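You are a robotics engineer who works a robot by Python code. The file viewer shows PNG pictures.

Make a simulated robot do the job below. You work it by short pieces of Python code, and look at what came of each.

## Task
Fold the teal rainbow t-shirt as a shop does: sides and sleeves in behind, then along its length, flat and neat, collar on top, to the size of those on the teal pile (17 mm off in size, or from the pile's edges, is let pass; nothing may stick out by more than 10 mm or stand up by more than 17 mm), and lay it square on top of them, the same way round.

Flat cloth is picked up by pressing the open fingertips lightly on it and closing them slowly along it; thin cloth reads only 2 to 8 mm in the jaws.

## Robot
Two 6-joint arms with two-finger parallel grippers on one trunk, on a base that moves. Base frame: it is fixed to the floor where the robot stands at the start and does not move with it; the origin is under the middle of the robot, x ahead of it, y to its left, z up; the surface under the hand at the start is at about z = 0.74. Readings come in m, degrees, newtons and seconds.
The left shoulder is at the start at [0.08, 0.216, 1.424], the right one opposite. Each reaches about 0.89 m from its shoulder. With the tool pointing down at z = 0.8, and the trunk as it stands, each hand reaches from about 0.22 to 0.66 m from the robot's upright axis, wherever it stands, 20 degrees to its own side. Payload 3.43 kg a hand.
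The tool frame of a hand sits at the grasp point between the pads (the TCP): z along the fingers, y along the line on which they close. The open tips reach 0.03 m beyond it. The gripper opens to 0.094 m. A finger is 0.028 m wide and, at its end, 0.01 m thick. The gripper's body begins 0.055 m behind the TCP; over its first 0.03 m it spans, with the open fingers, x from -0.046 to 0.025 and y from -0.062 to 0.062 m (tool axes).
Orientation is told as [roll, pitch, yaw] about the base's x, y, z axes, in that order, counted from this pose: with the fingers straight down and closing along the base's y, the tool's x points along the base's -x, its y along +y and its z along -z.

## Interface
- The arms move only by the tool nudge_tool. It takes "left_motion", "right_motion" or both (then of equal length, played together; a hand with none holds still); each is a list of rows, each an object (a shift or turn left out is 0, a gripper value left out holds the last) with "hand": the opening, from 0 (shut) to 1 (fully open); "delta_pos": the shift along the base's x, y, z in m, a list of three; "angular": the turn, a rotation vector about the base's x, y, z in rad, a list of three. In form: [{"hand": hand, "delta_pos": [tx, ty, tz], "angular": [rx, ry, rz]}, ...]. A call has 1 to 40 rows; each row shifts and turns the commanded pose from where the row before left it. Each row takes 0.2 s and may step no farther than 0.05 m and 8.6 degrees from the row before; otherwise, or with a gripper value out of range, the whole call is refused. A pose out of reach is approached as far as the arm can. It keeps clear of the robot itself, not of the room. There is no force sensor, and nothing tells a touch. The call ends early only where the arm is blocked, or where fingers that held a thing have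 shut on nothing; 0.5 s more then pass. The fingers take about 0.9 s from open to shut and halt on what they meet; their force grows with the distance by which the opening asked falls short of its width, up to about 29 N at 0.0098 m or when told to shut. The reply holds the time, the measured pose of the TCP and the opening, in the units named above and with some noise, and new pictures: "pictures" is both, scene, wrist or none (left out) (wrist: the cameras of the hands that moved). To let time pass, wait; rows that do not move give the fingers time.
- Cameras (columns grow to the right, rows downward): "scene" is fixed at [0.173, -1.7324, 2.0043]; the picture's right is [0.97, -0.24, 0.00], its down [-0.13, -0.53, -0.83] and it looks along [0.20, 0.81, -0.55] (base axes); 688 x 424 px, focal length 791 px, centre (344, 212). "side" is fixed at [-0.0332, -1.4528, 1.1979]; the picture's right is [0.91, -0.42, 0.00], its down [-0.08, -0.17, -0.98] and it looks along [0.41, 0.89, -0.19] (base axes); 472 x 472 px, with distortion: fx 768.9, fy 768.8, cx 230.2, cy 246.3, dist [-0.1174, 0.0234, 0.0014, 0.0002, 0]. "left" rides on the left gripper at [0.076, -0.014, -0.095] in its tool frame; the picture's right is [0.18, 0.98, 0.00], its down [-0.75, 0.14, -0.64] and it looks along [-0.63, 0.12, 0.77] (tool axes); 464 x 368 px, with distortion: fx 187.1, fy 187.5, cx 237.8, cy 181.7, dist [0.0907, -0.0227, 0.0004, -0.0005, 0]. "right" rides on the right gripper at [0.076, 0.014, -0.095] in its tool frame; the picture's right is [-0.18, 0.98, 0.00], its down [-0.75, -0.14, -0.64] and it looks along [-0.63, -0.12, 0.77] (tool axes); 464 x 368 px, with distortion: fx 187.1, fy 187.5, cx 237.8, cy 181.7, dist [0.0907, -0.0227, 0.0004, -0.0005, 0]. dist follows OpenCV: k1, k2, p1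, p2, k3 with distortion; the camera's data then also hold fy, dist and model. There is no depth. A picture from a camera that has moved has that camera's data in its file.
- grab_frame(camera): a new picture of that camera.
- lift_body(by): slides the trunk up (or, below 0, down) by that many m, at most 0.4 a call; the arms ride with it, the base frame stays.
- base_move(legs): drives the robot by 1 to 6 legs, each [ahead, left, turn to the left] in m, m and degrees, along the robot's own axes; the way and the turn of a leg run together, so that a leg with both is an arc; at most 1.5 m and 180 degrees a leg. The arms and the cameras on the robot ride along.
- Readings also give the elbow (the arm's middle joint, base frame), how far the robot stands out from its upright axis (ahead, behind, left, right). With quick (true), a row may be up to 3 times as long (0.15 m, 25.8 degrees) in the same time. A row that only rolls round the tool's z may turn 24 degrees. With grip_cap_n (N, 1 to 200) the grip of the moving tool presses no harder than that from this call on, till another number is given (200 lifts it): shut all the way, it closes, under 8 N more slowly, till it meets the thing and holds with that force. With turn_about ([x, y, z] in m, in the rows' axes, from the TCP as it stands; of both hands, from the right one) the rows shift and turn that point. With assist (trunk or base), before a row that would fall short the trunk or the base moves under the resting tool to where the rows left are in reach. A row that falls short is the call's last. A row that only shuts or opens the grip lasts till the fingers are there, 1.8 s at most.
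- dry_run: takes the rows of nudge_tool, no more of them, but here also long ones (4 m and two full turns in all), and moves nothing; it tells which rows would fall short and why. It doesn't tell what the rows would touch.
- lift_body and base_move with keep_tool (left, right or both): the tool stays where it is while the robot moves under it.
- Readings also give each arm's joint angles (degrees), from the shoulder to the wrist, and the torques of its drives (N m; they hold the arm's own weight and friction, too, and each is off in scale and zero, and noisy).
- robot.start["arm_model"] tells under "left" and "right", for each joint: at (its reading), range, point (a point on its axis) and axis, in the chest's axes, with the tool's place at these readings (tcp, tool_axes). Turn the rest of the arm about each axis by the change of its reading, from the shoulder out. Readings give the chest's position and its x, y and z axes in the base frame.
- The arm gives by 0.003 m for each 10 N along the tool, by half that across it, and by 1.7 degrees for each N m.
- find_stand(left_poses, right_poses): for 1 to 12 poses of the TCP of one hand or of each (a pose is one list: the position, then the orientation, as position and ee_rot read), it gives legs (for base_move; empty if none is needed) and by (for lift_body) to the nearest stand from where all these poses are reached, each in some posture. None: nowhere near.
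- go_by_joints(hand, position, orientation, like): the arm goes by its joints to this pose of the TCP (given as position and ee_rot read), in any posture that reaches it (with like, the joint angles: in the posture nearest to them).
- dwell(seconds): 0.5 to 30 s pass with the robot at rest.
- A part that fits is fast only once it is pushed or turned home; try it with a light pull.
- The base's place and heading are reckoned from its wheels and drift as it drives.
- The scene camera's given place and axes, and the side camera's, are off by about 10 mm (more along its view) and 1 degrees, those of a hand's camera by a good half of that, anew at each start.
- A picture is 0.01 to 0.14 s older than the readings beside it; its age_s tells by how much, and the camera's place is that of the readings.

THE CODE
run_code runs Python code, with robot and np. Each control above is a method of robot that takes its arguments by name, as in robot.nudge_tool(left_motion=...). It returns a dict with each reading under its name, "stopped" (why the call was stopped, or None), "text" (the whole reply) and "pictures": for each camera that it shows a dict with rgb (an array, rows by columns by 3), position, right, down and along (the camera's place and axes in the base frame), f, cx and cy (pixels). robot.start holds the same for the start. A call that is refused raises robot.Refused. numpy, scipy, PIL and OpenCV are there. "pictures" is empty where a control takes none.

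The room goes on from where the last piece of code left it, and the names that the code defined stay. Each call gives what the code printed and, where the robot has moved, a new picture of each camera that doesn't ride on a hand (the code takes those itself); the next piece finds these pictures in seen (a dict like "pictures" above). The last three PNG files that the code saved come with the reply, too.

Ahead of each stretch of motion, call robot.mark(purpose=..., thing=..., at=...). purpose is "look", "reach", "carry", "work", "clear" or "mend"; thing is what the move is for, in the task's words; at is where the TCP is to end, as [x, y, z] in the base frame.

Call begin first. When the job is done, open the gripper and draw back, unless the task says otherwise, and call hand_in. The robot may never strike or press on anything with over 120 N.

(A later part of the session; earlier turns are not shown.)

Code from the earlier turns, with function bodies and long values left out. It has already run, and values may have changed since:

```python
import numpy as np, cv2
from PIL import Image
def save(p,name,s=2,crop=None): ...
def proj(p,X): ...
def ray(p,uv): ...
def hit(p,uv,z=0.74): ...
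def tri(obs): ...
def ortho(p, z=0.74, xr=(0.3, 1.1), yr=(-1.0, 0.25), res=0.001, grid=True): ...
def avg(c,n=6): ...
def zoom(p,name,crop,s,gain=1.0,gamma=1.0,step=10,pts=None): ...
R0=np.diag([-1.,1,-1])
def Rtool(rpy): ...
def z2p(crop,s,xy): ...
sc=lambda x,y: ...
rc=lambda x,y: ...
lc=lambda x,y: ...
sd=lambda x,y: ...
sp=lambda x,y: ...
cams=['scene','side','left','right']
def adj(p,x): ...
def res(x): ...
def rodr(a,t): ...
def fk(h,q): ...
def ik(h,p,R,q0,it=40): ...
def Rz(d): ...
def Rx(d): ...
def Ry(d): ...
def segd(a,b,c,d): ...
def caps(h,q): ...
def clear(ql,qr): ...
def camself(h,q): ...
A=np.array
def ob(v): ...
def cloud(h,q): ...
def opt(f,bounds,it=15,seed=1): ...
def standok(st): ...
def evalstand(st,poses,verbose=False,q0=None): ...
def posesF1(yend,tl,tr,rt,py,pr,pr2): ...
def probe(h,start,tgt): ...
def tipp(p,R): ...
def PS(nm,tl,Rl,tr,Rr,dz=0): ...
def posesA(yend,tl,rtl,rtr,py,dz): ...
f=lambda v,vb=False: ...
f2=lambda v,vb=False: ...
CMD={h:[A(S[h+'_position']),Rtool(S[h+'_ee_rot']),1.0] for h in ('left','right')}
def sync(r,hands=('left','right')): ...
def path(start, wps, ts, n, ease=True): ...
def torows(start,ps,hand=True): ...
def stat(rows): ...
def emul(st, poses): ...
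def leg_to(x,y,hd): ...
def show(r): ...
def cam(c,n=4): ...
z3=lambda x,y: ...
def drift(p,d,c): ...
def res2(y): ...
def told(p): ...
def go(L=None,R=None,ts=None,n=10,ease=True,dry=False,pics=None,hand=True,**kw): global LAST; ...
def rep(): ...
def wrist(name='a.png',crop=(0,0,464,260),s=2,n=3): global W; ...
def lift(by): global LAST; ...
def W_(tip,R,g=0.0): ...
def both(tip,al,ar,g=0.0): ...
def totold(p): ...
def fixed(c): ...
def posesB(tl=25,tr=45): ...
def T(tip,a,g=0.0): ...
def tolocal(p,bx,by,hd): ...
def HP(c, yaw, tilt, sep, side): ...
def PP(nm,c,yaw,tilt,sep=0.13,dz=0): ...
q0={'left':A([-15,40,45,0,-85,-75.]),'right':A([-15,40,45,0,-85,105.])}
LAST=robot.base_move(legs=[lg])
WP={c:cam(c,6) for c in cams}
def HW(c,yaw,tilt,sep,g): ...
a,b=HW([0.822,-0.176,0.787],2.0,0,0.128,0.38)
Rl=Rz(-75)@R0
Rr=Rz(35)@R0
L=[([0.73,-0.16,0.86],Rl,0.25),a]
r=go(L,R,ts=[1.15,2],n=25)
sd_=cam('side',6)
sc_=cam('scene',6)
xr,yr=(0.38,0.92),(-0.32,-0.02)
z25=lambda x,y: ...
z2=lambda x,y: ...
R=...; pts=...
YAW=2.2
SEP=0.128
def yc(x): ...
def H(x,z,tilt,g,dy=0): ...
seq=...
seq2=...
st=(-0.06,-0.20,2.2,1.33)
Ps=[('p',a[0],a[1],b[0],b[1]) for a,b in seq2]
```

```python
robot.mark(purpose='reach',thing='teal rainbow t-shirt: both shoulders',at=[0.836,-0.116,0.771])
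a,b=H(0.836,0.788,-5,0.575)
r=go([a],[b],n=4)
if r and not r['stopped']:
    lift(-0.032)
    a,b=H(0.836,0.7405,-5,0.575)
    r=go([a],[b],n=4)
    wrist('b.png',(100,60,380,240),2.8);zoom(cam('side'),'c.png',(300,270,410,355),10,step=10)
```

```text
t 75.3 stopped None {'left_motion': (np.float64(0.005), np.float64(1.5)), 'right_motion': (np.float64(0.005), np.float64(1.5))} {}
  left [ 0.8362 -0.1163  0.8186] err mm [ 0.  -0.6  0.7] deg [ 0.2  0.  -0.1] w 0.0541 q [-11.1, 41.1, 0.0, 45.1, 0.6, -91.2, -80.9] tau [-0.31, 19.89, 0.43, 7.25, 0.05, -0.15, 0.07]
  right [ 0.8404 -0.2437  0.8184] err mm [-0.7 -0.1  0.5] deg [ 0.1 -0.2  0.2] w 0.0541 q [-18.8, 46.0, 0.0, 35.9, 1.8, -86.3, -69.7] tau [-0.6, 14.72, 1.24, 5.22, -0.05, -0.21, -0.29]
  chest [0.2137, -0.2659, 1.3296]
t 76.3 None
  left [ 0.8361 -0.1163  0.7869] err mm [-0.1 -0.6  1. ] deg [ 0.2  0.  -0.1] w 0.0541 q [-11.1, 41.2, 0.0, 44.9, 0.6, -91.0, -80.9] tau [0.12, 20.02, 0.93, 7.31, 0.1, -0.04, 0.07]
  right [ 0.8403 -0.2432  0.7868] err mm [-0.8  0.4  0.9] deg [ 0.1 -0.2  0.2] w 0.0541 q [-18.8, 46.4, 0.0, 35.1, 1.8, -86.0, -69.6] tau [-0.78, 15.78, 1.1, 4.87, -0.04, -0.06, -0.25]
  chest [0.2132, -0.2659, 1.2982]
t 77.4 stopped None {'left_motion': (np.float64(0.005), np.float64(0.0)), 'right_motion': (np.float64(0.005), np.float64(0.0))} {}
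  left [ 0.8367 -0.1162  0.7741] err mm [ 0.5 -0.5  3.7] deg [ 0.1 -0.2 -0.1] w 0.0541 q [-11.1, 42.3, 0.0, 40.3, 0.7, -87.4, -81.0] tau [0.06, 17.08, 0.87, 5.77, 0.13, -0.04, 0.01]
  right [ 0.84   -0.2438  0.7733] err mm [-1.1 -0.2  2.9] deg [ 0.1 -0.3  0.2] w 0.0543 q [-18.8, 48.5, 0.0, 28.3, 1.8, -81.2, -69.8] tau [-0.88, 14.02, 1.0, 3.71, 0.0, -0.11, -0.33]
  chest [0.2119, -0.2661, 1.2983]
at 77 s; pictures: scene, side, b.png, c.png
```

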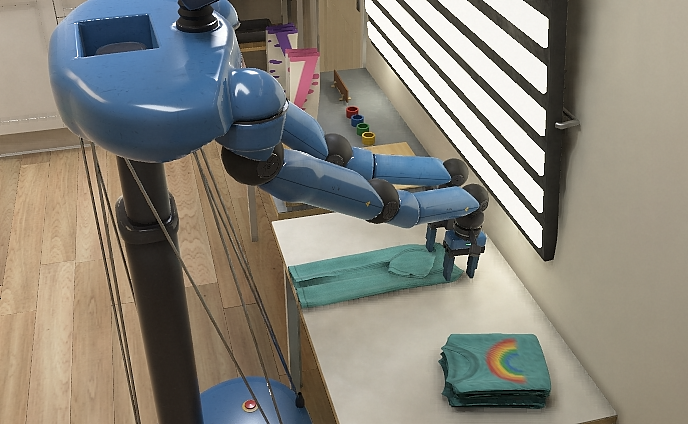

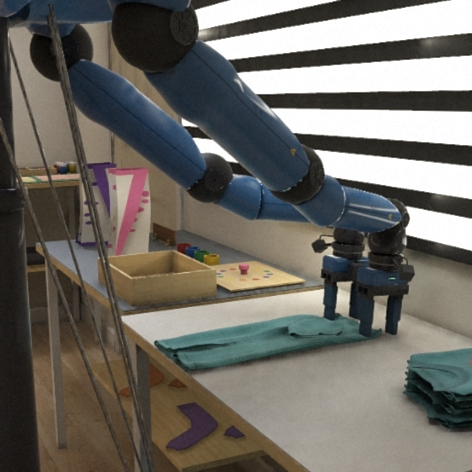

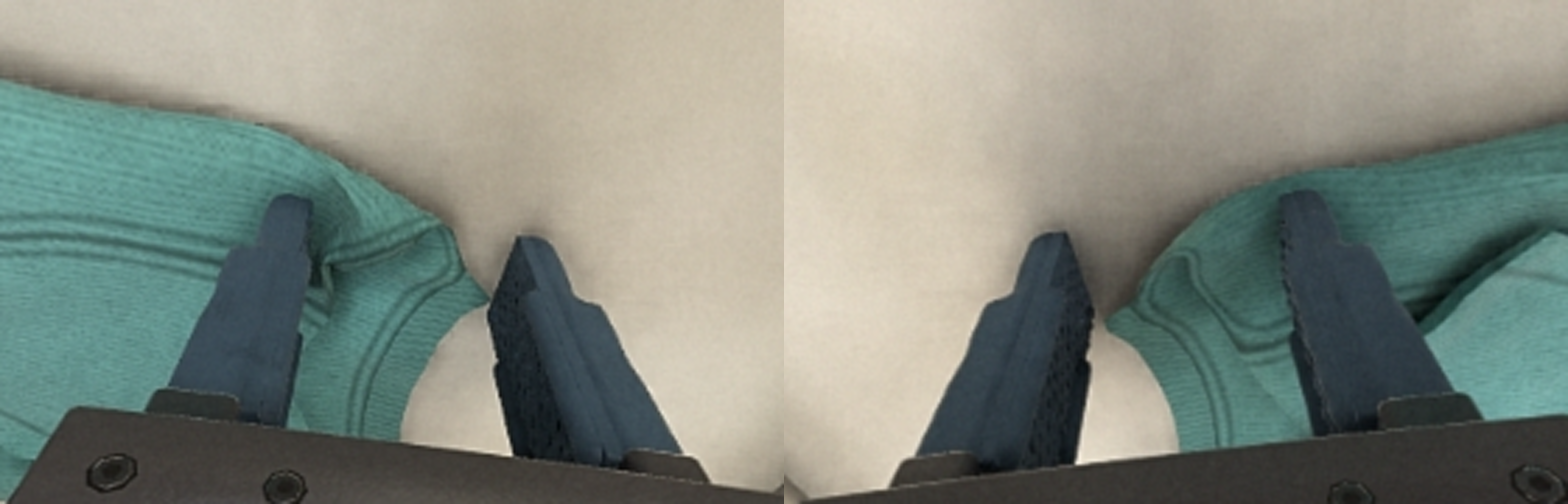

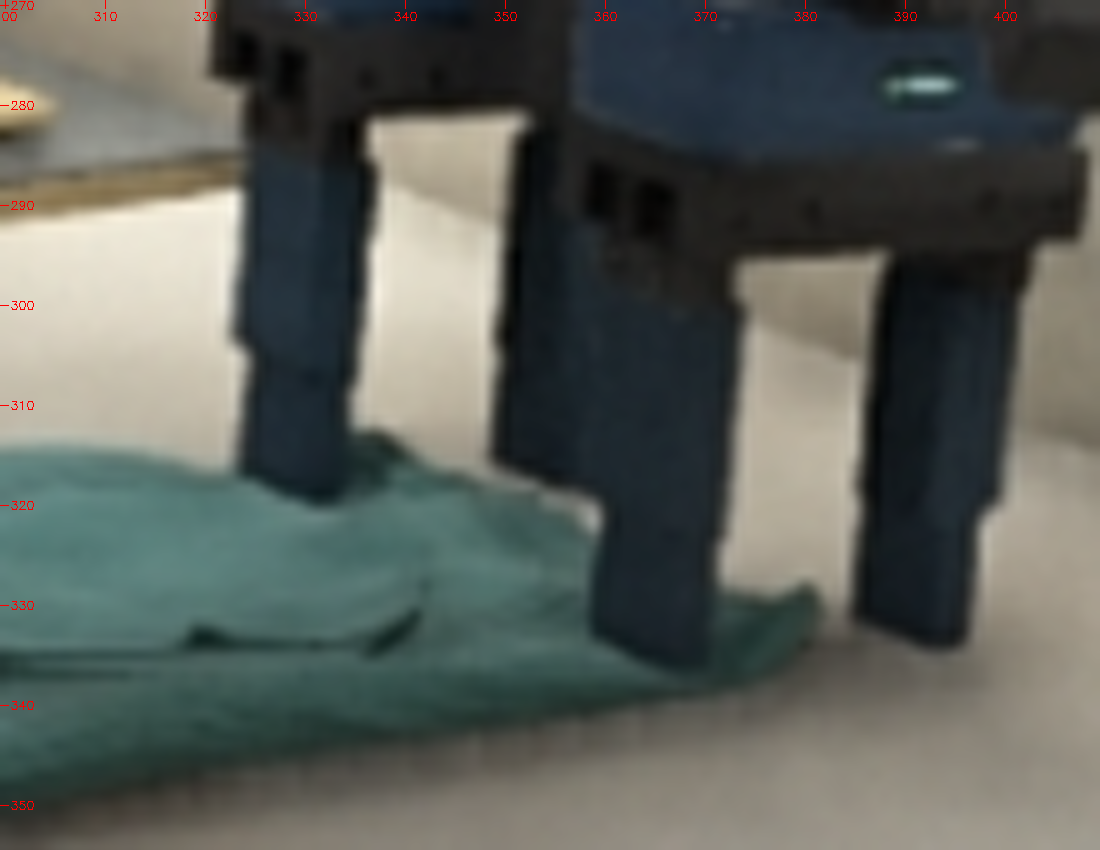

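```python
robot.mark(purpose='work',thing='teal rainbow t-shirt: pinch both shoulders',at=[0.817,-0.116,0.772])
def Hin(w,t,g=None):
    return H(0.8091+w/2*np.cos(np.radians(t)),0.7430+w/2*np.sin(np.radians(t)),t,w/0.094 if g is None else g)
seq=[Hin(0.038,-7.5),Hin(0.022,-8),Hin(0.009,-6,0.07),Hin(0.0075,-5,0.0)]
r=go([a for a,b in seq],[b for a,b in seq],ts=[4,8,12,14],n=14,ease=False)
wrist('b.png',(100,60,380,240),2.8);zoom(cam('side'),'c.png',(140,270,400,385),6,step=20)
```

```text
t 80.6 stopped None {'left_motion': (np.float64(0.002), np.float64(0.8)), 'right_motion': (np.float64(0.002), np.float64(0.8))} {}
  left [ 0.8136 -0.1181  0.7757] err mm [ 0.6 -1.5  3.1] deg [-0.1  0.2 -0. ] w 0.0047 q [-11.5, 36.1, 0.0, 52.0, 1.0, -93.2, -80.4] tau [0.37, 16.24, 1.05, 6.67, 0.0, -0.06, 0.07]
  right [ 0.8169 -0.2449  0.7747] err mm [-1.  -0.4  2.1] deg [-0.   0.1  0. ] w 0.0044 q [-19.6, 40.4, 0.0, 44.1, 1.9, -89.2, -68.6] tau [-1.06, 12.61, 1.36, 4.15, -0.12, 0.06, -0.29]
  chest [0.2125, -0.2661, 1.2981]
at 81 s; pictures: scene, side, b.png, c.png
```

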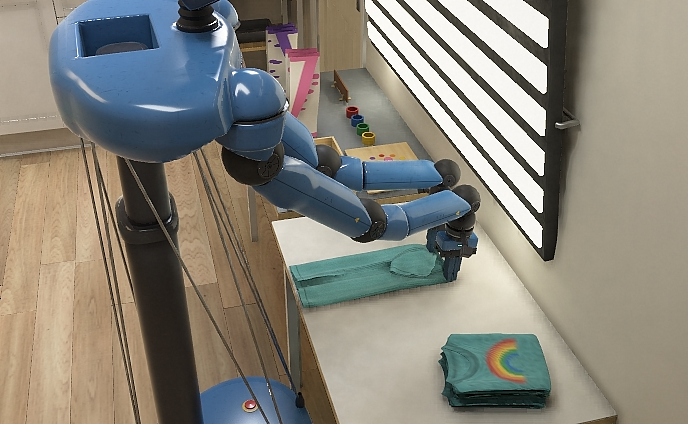

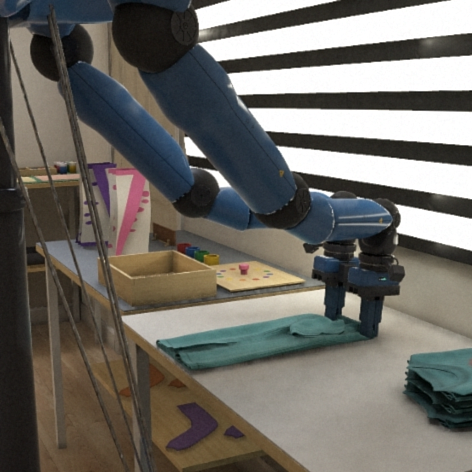

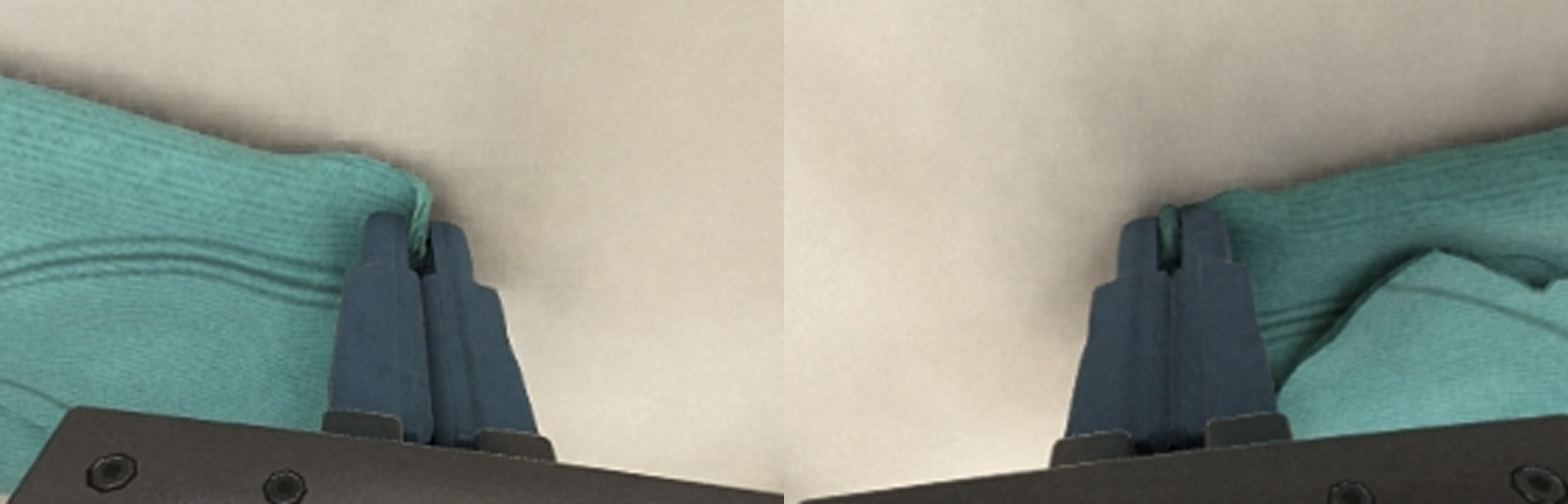

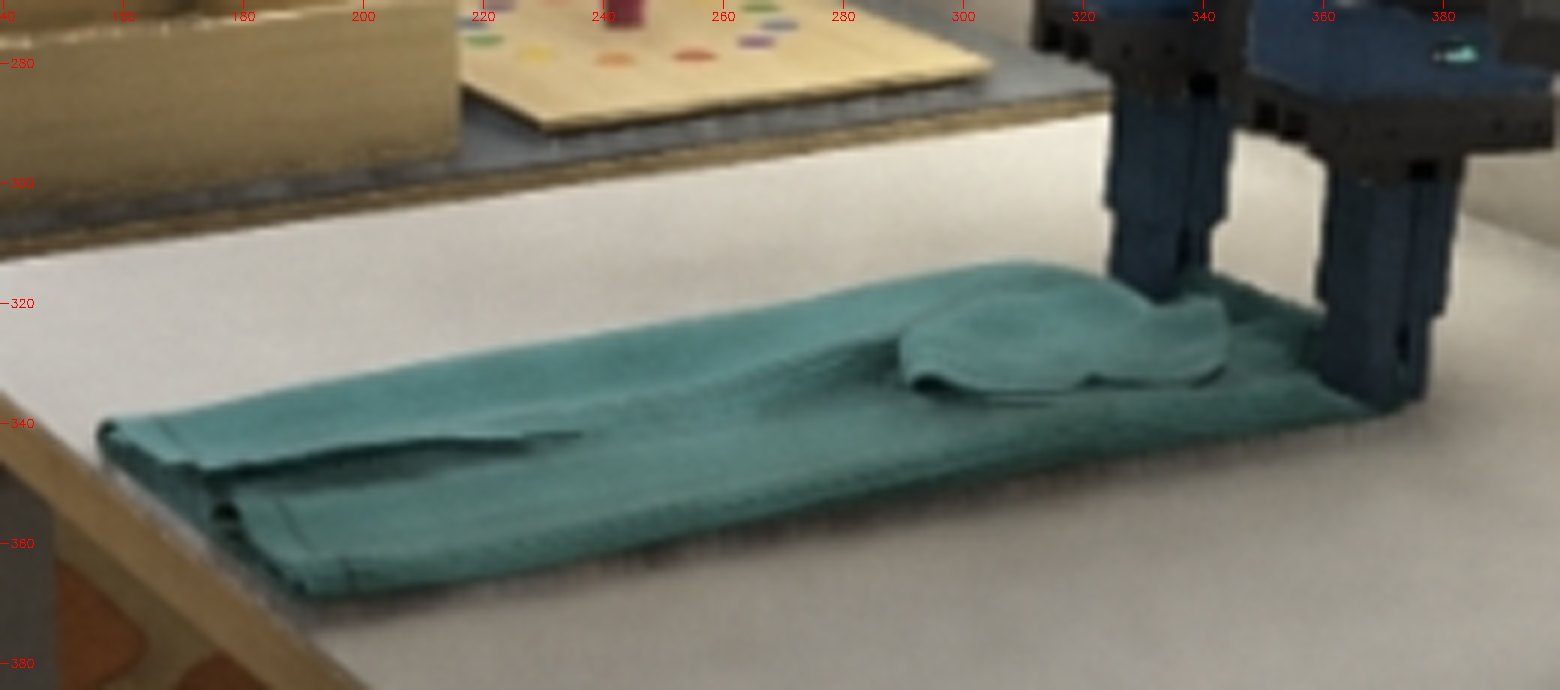

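```python
robot.mark(purpose='work',thing='teal rainbow t-shirt: fold along its length, collar half over the hem half',at=[0.43,-0.13,0.78])
seq=[H(0.806,0.780,1,0),H(0.782,0.830,12,0),H(0.722,0.889,26,0),H(0.660,0.917,36,0)]
r=go([a for a,b in seq],[b for a,b in seq],ts=[0.45,1.1,2.1,2.9],n=20)
if r:
    wrist('b.png');zoom(cam('side'),'c.png',(140,200,400,385),5,step=20)
```

```text
t 85.1 stopped None {'left_motion': (np.float64(0.017), np.float64(3.0)), 'right_motion': (np.float64(0.017), np.float64(3.0))} {}
  left [ 0.6402 -0.1245  0.9418] err mm [ 0.3 -1.2  0.5] deg [0.2 0.1 0.1] w 0.0044 q [-23.4, -7.7, 0.0, 137.3, -12.7, -95.5, -73.6] tau [0.87, 6.58, 1.1, 6.46, -0.19, 0.58, -0.02]
  right [ 0.6445 -0.2512  0.9421] err mm [-0.3 -0.   0.8] deg [-0.1  0.1 -0. ] w 0.0042 q [-41.4, 0.3, 0.0, 129.0, -24.2, -100.6, -57.4] tau [0.12, 6.26, 1.03, 4.55, -0.38, 0.7, -0.34]
  chest [0.2136, -0.2658, 1.2981]
at 86 s; pictures: scene, side, b.png, c.png
```

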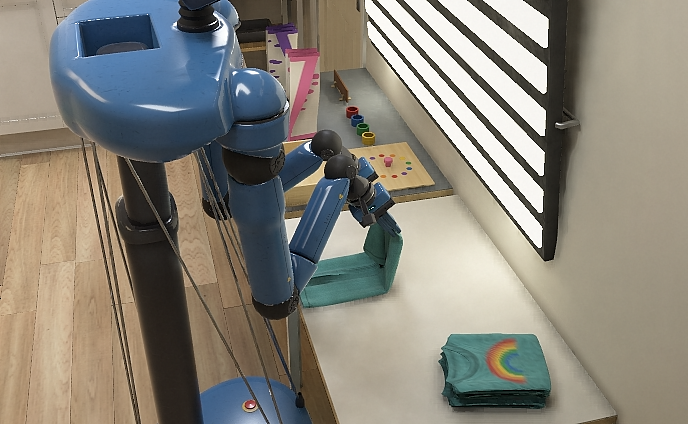

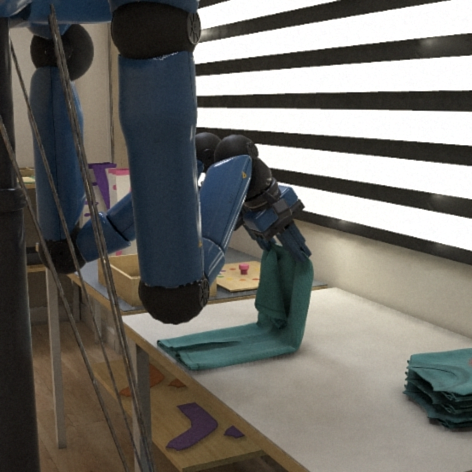

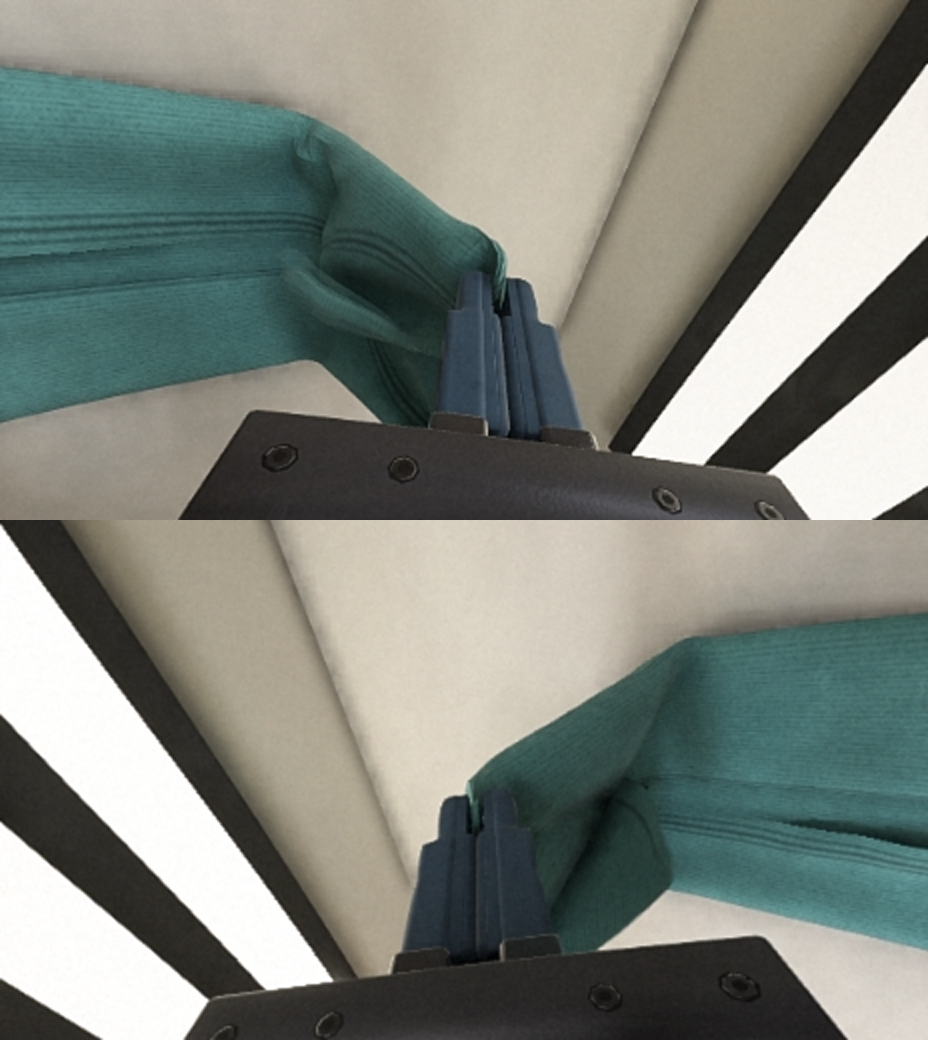

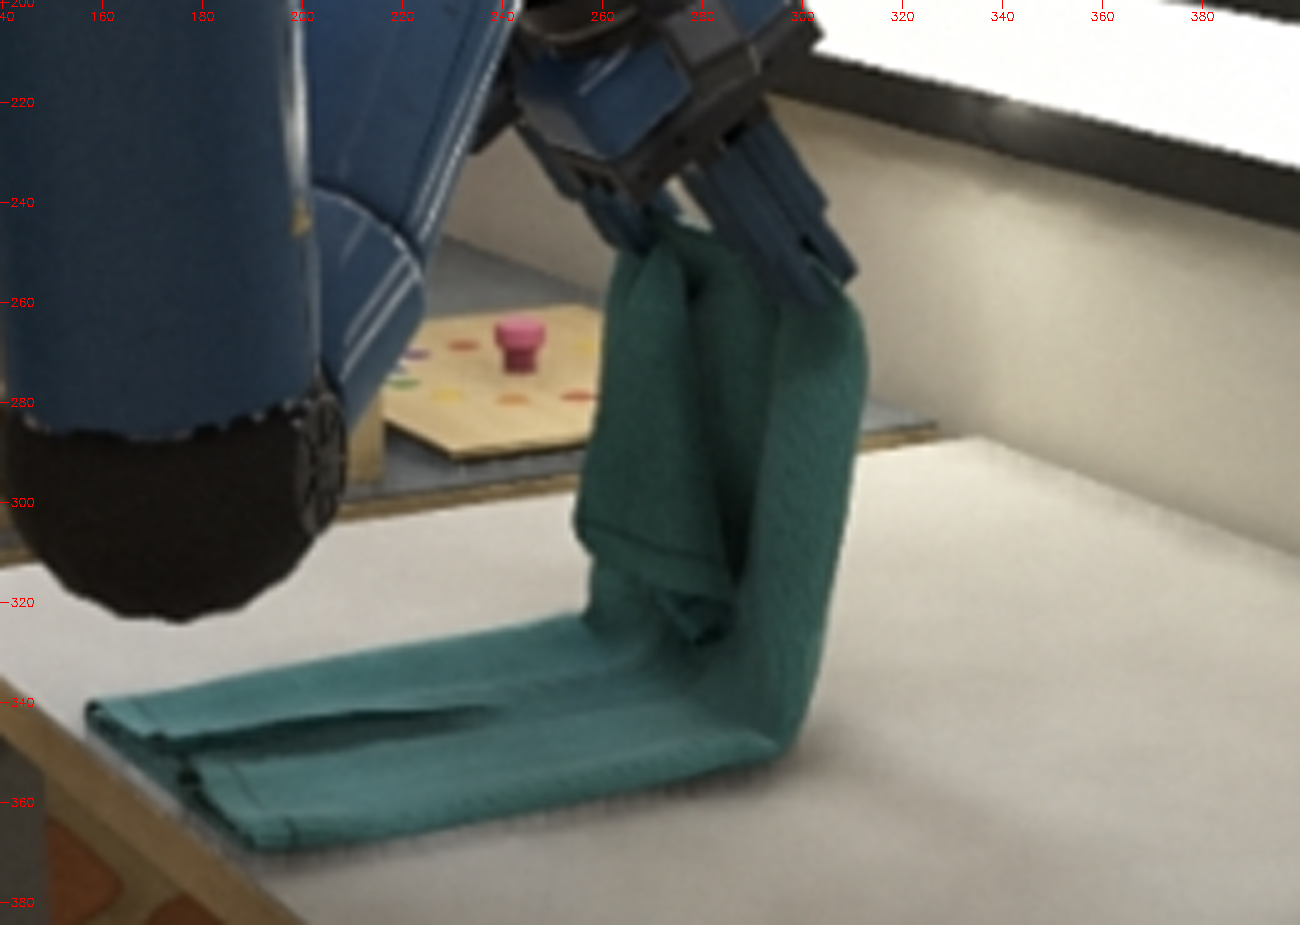

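```python
W={c:cam(c,6) for c in cams}
zoom(W['left'],'a.png',(110,40,280,220),6,step=10,gamma=0.7)
zoom(W['right'],'b.png',(210,40,380,230),6,step=10,gamma=0.7)
ims=[]
zoom(W['scene'],'c.png',(340,200,420,305),10,step=10,gamma=0.7);zoom(W['side'],'d.png',(240,235,330,360),8,step=10,gamma=0.6)
c=np.array(Image.open('c.png'))[:1000];d=np.array(Image.open('d.png'));import os;os.remove('d.png')
Image.fromarray(np.hstack([c,d])).save('c.png')
```

```text
at 86 s; pictures: a.png, b.png, c.png
```

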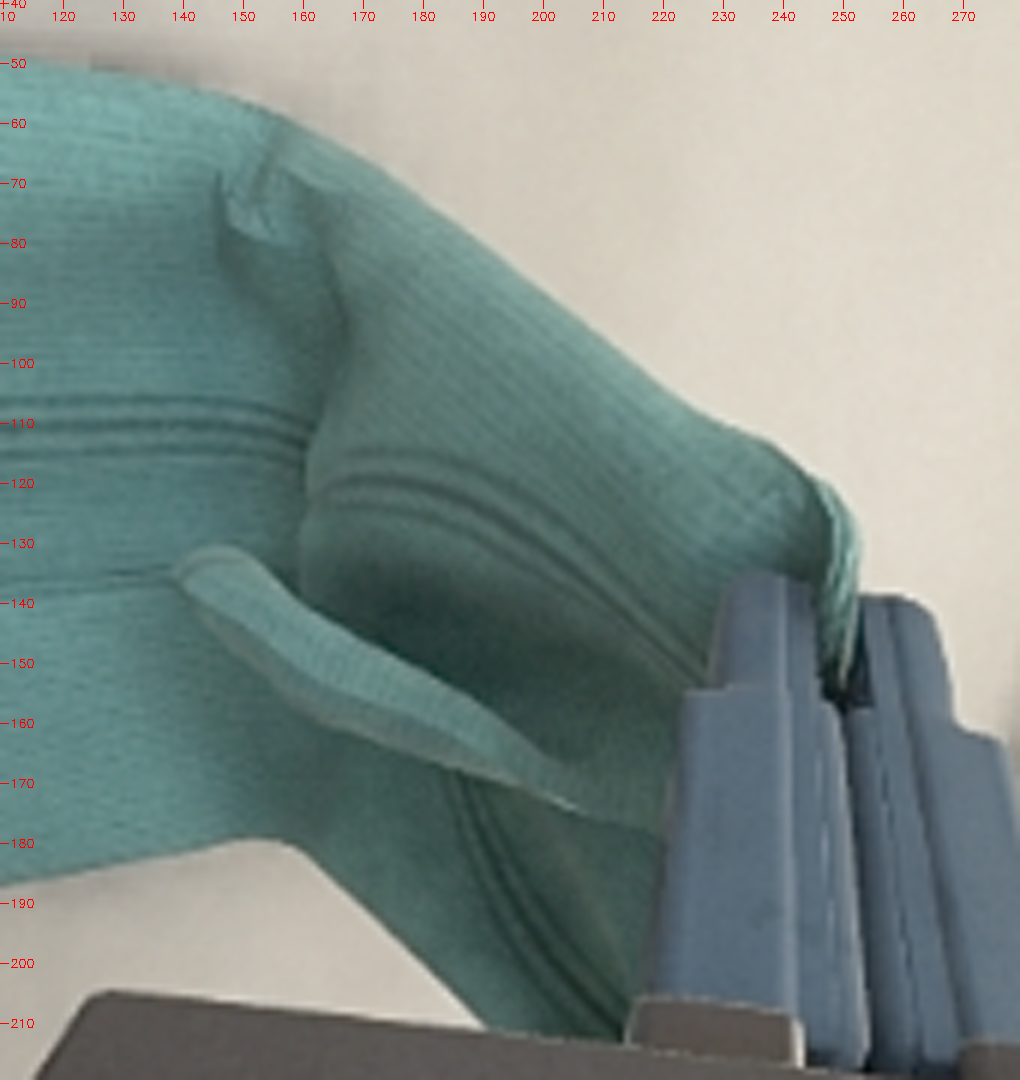

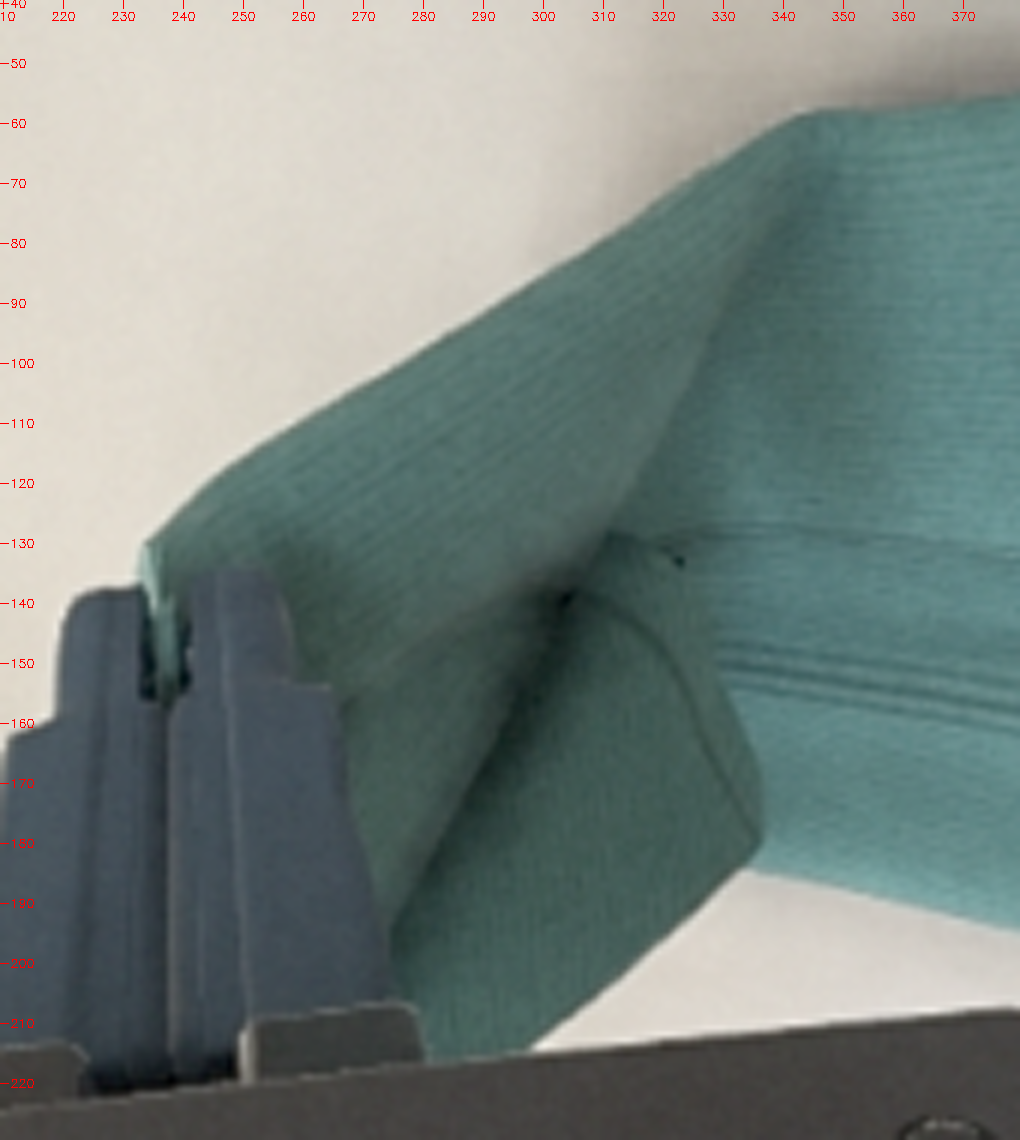

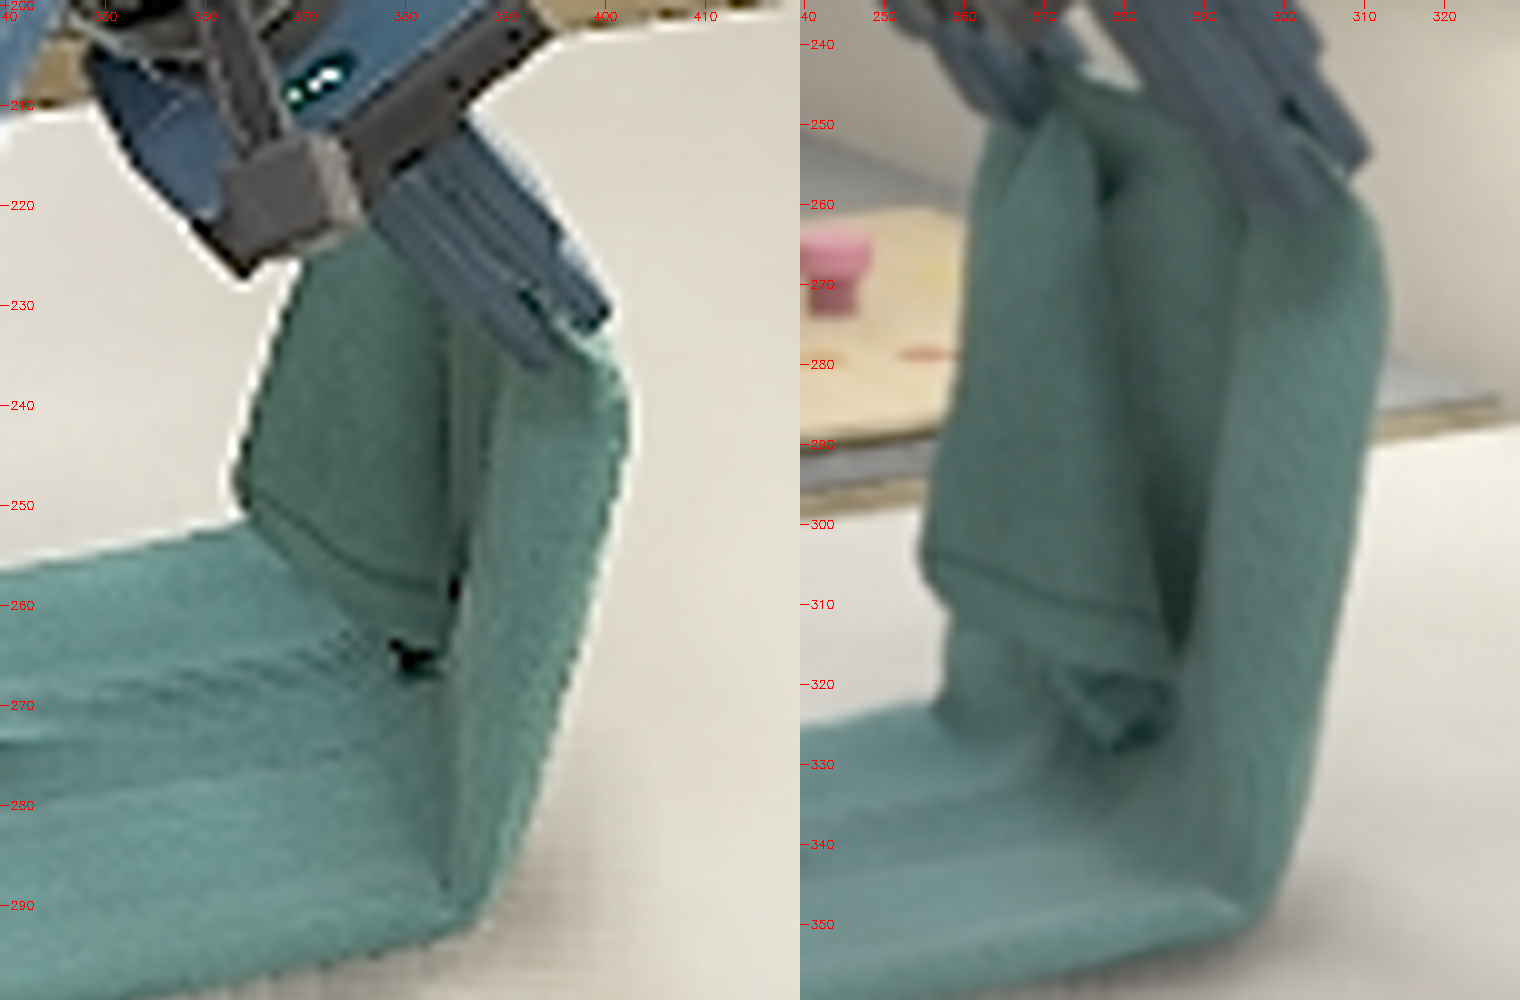

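```python
DR=(A([-0.004,0.003,0.0]),A([0.2,-0.27,0]))
Wt=dict(W);Wt['scene']=totold(W['scene']);Wt['side']=totold(W['side'])
def T3(**k):
    X,e=tri([(Wt[c],A(v,float)) for c,v in k.items()]);return np.round(X,4),[list(a) for a in e]
print('tip',T3(left=(139,136),right=(336,178),scene=(363,248),side=(254.5,305)))
print('tip2',T3(left=(145,131),right=(336,175),side=(255,308)))
print('cuff mid',T3(right=(322,133),scene=(379,264),side=(273,319)))
print('cuff low',T3(scene=(382,267),side=(279,328)))
print('R hinge',T3(right=(343,58),left=(157,179),scene=(386,292),side=(297,350)))
print('L hinge',T3(left=(156,58),right=(332,184)))
print('hem R',hit(Wt['side'],(189,368),0.743),'hem L',hit(Wt['side'],(157,343),0.744))
print(W['left']['position'],W['right']['position'])
for uv in [(160,158),(180,167),(205,175)]:
    d=ray(W['left'],uv);print(uv,[np.round(W['left']['position']+d*(z-W['left']['position'][2])/d[2],3).tolist() for z in(0.82,0.85,0.88)])
```

```text
tip (array([ 0.6086, -0.1594,  0.8109]), [[np.float64(0.5), np.float64(0.1)], [np.float64(-0.2), np.float64(1.1)], [np.float64(-0.0), np.float64(0.7)], [np.float64(0.1), np.float64(-0.3)]])
tip2 (array([ 0.6124, -0.1577,  0.8033]), [[np.float64(-3.8), np.float64(-0.1)], [np.float64(-1.9), np.float64(0.7)], [np.float64(1.0), np.float64(0.1)]])
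cuff mid (array([ 0.6355, -0.2019,  0.7887]), [[np.float64(2.2), np.float64(2.7)], [np.float64(-1.5), np.float64(-0.1)], [np.float64(4.2), np.float64(0.4)]])
cuff low (array([ 0.6515, -0.1836,  0.7637]), [[np.float64(-0.7), np.float64(-0.5)], [np.float64(1.0), np.float64(0.4)]])
R hinge (array([ 0.6399, -0.2716,  0.7494]), [[np.float64(0.9), np.float64(0.2)], [np.float64(-0.3), np.float64(-0.4)], [np.float64(0.4), np.float64(0.5)], [np.float64(0.1), np.float64(-1.0)]])
L hinge (array([ 0.632 , -0.0991,  0.7602]), [[np.float64(-14.1), np.float64(-0.6)], [np.float64(-9.5), np.float64(-0.0)]])
hem R [ 0.4298959  -0.26131761  0.743     ] hem L [ 0.42590112 -0.10461329  0.744     ]
[ 0.56504282 -0.05354335  1.00918995] [ 0.58237226 -0.3295357   1.01129955]
(160, 158) [[0.625, -0.183, 0.82], [0.615, -0.163, 0.85], [0.606, -0.142, 0.88]]
(180, 167) [[0.648, -0.201, 0.82], [0.635, -0.178, 0.85], [0.622, -0.154, 0.88]]
(205, 175) [[0.687, -0.225, 0.82], [0.667, -0.197, 0.85], [0.648, -0.17, 0.88]]
at 86 s; pictures: none, as the robot has not moved
```

```python
lg=leg_to(-0.06,-0.205,2.2);print(lg)
LAST=robot.base_move(legs=[lg],keep_tool='both');print(LAST['stopped'],LAST.get('cut short'),LAST['robot x, y, heading'],LAST['clock']);rep()
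wrist('b.png');zoom(cam('side'),'c.png',(140,200,400,385),5,step=20)
```

```text
[-0.26985410421991735, 0.07576019513451984, -1.9060282372712605]
None None [-0.0549, -0.2073, 2.0] 92.5
  left [ 0.6442 -0.1229  0.9421] err mm [4.3 0.4 0.8] deg [-0.   0.3  0.1] w 0.0044 q [-17.9, 32.2, 0.0, 82.4, -10.5, -80.3, -73.4] tau [-0.12, 18.4, 0.83, 7.88, -0.39, 0.65, 0.07]
  right [ 0.6479 -0.2503  0.9408] err mm [ 3.1  0.9 -0.5] deg [-0.2 -0.2  0.1] w 0.0042 q [-15.8, 30.7, 0.0, 84.4, -9.5, -80.1, -75.7] tau [-0.17, 14.0, 1.09, 5.71, -0.32, 1.02, -0.29]
  chest [-0.0557, -0.2023, 1.2981]
at 93 s; pictures: scene, side, b.png, c.png
```

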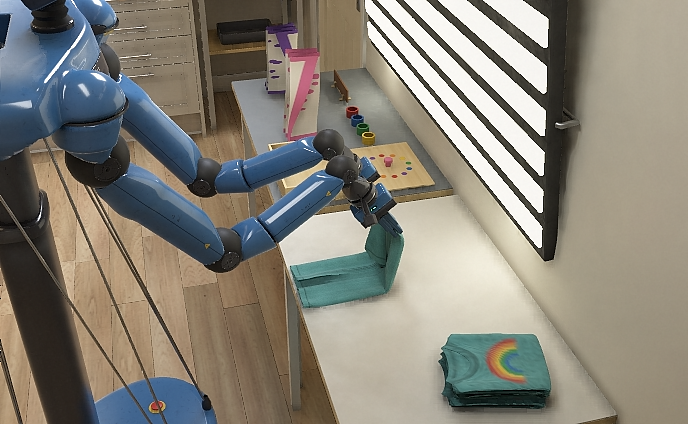

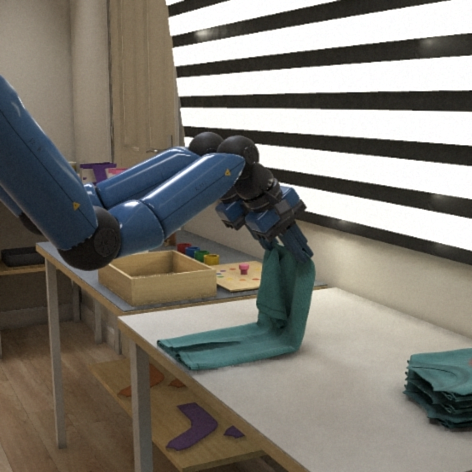

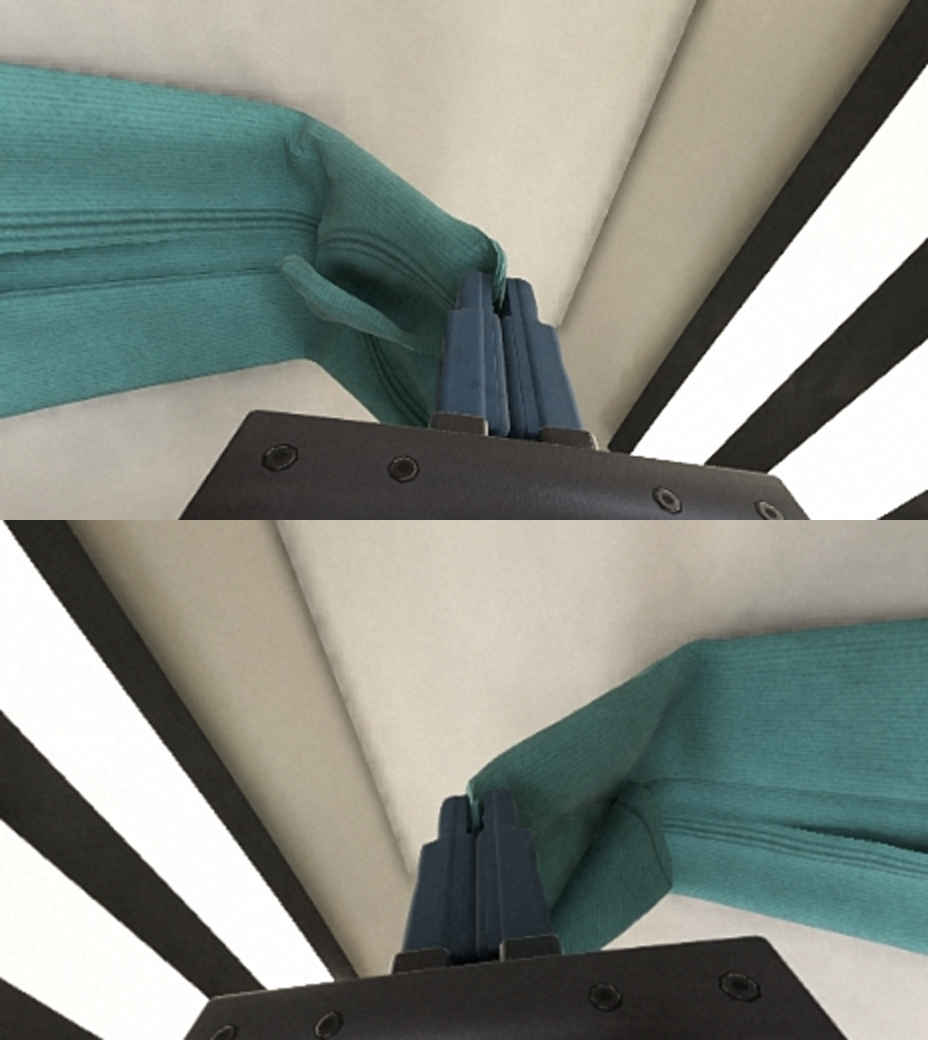

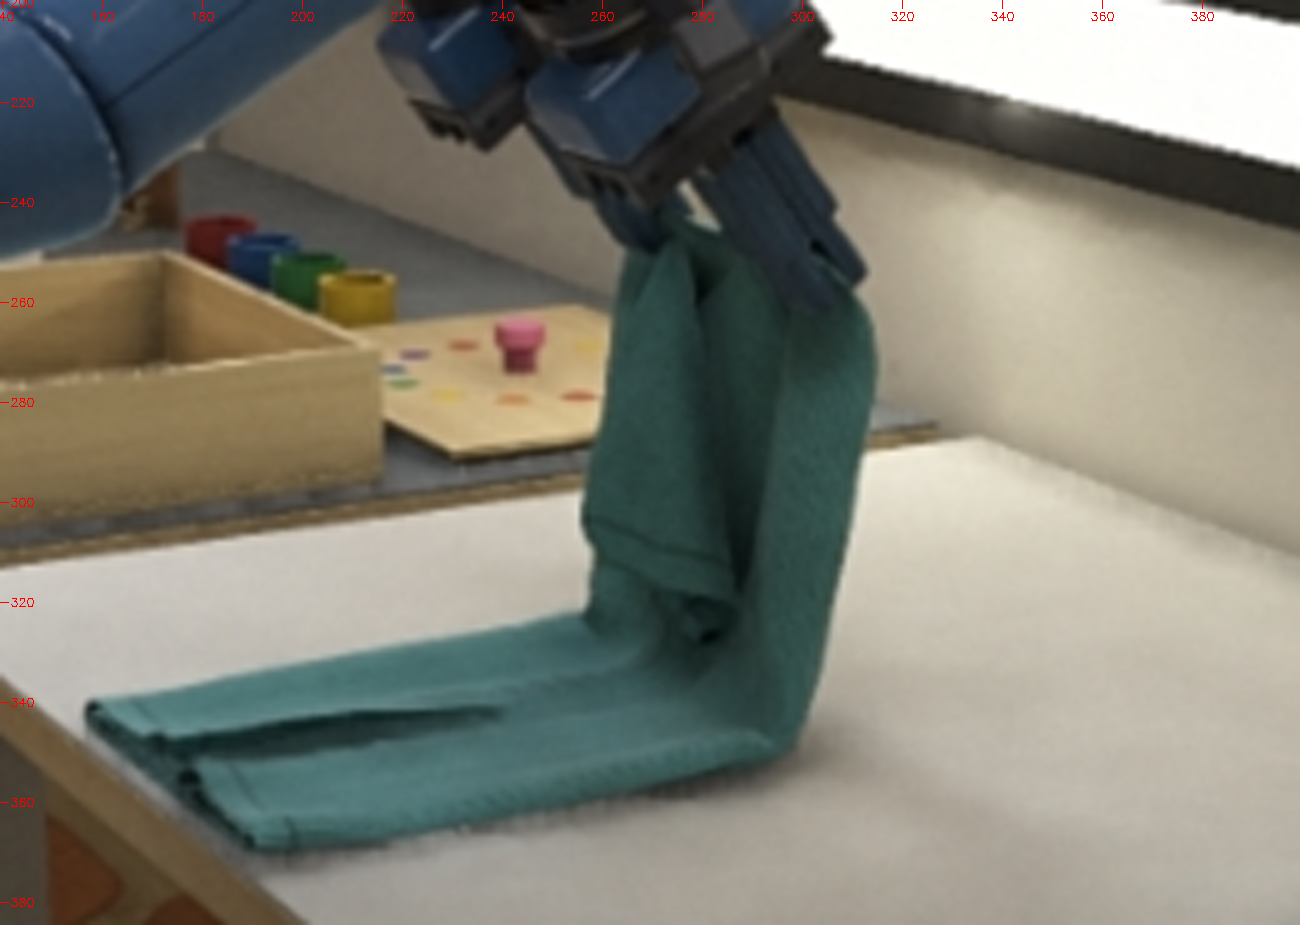

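```python
for h in CMD: CMD[h][0]=CMD[h][0]+A([0.0036,0.001,0])
seq=[H(0.600,0.911,42,0),H(0.535,0.874,50,0),H(0.490,0.826,57,0),H(0.470,0.792,61,0)]
r=go([a for a,b in seq],[b for a,b in seq],ts=[1,2.15,3.2,3.9],n=20)
if r:
    wrist('b.png');zoom(cam('side'),'c.png',(120,250,340,385),6,step=20)
    xr,yr=(0.36,0.68),(-0.32,-0.06)
    Image.fromarray(np.hstack([ortho(W['left'],0.745,xr,yr,0.0004),ortho(W['right'],0.745,xr,yr,0.0004)])).save('a.png')
```

```text
t 98.0 stopped None {'left_motion': (np.float64(0.018), np.float64(1.8)), 'right_motion': (np.float64(0.018), np.float64(1.8))} {}
  left [ 0.442  -0.1308  0.8074] err mm [0.7 0.1 0.9] deg [-0.   0.5  0.1] w 0.0044 q [-33.9, -10.0, 0.0, 101.9, -43.4, -45.3, -37.9] tau [-0.08, 5.84, 0.32, 8.35, -0.72, 0.51, 0.08]
  right [ 0.4451 -0.2581  0.8066] err mm [-1.1  0.7  0.1] deg [-0.3 -0.   0. ] w 0.0042 q [-30.6, -12.1, 0.0, 103.4, -41.7, -42.1, -40.9] tau [-0.12, 4.2, 1.05, 6.06, -0.47, 0.93, -0.33]
  chest [-0.0563, -0.2023, 1.2981]
at 98 s; pictures: scene, side, b.png, c.png, a.png
```

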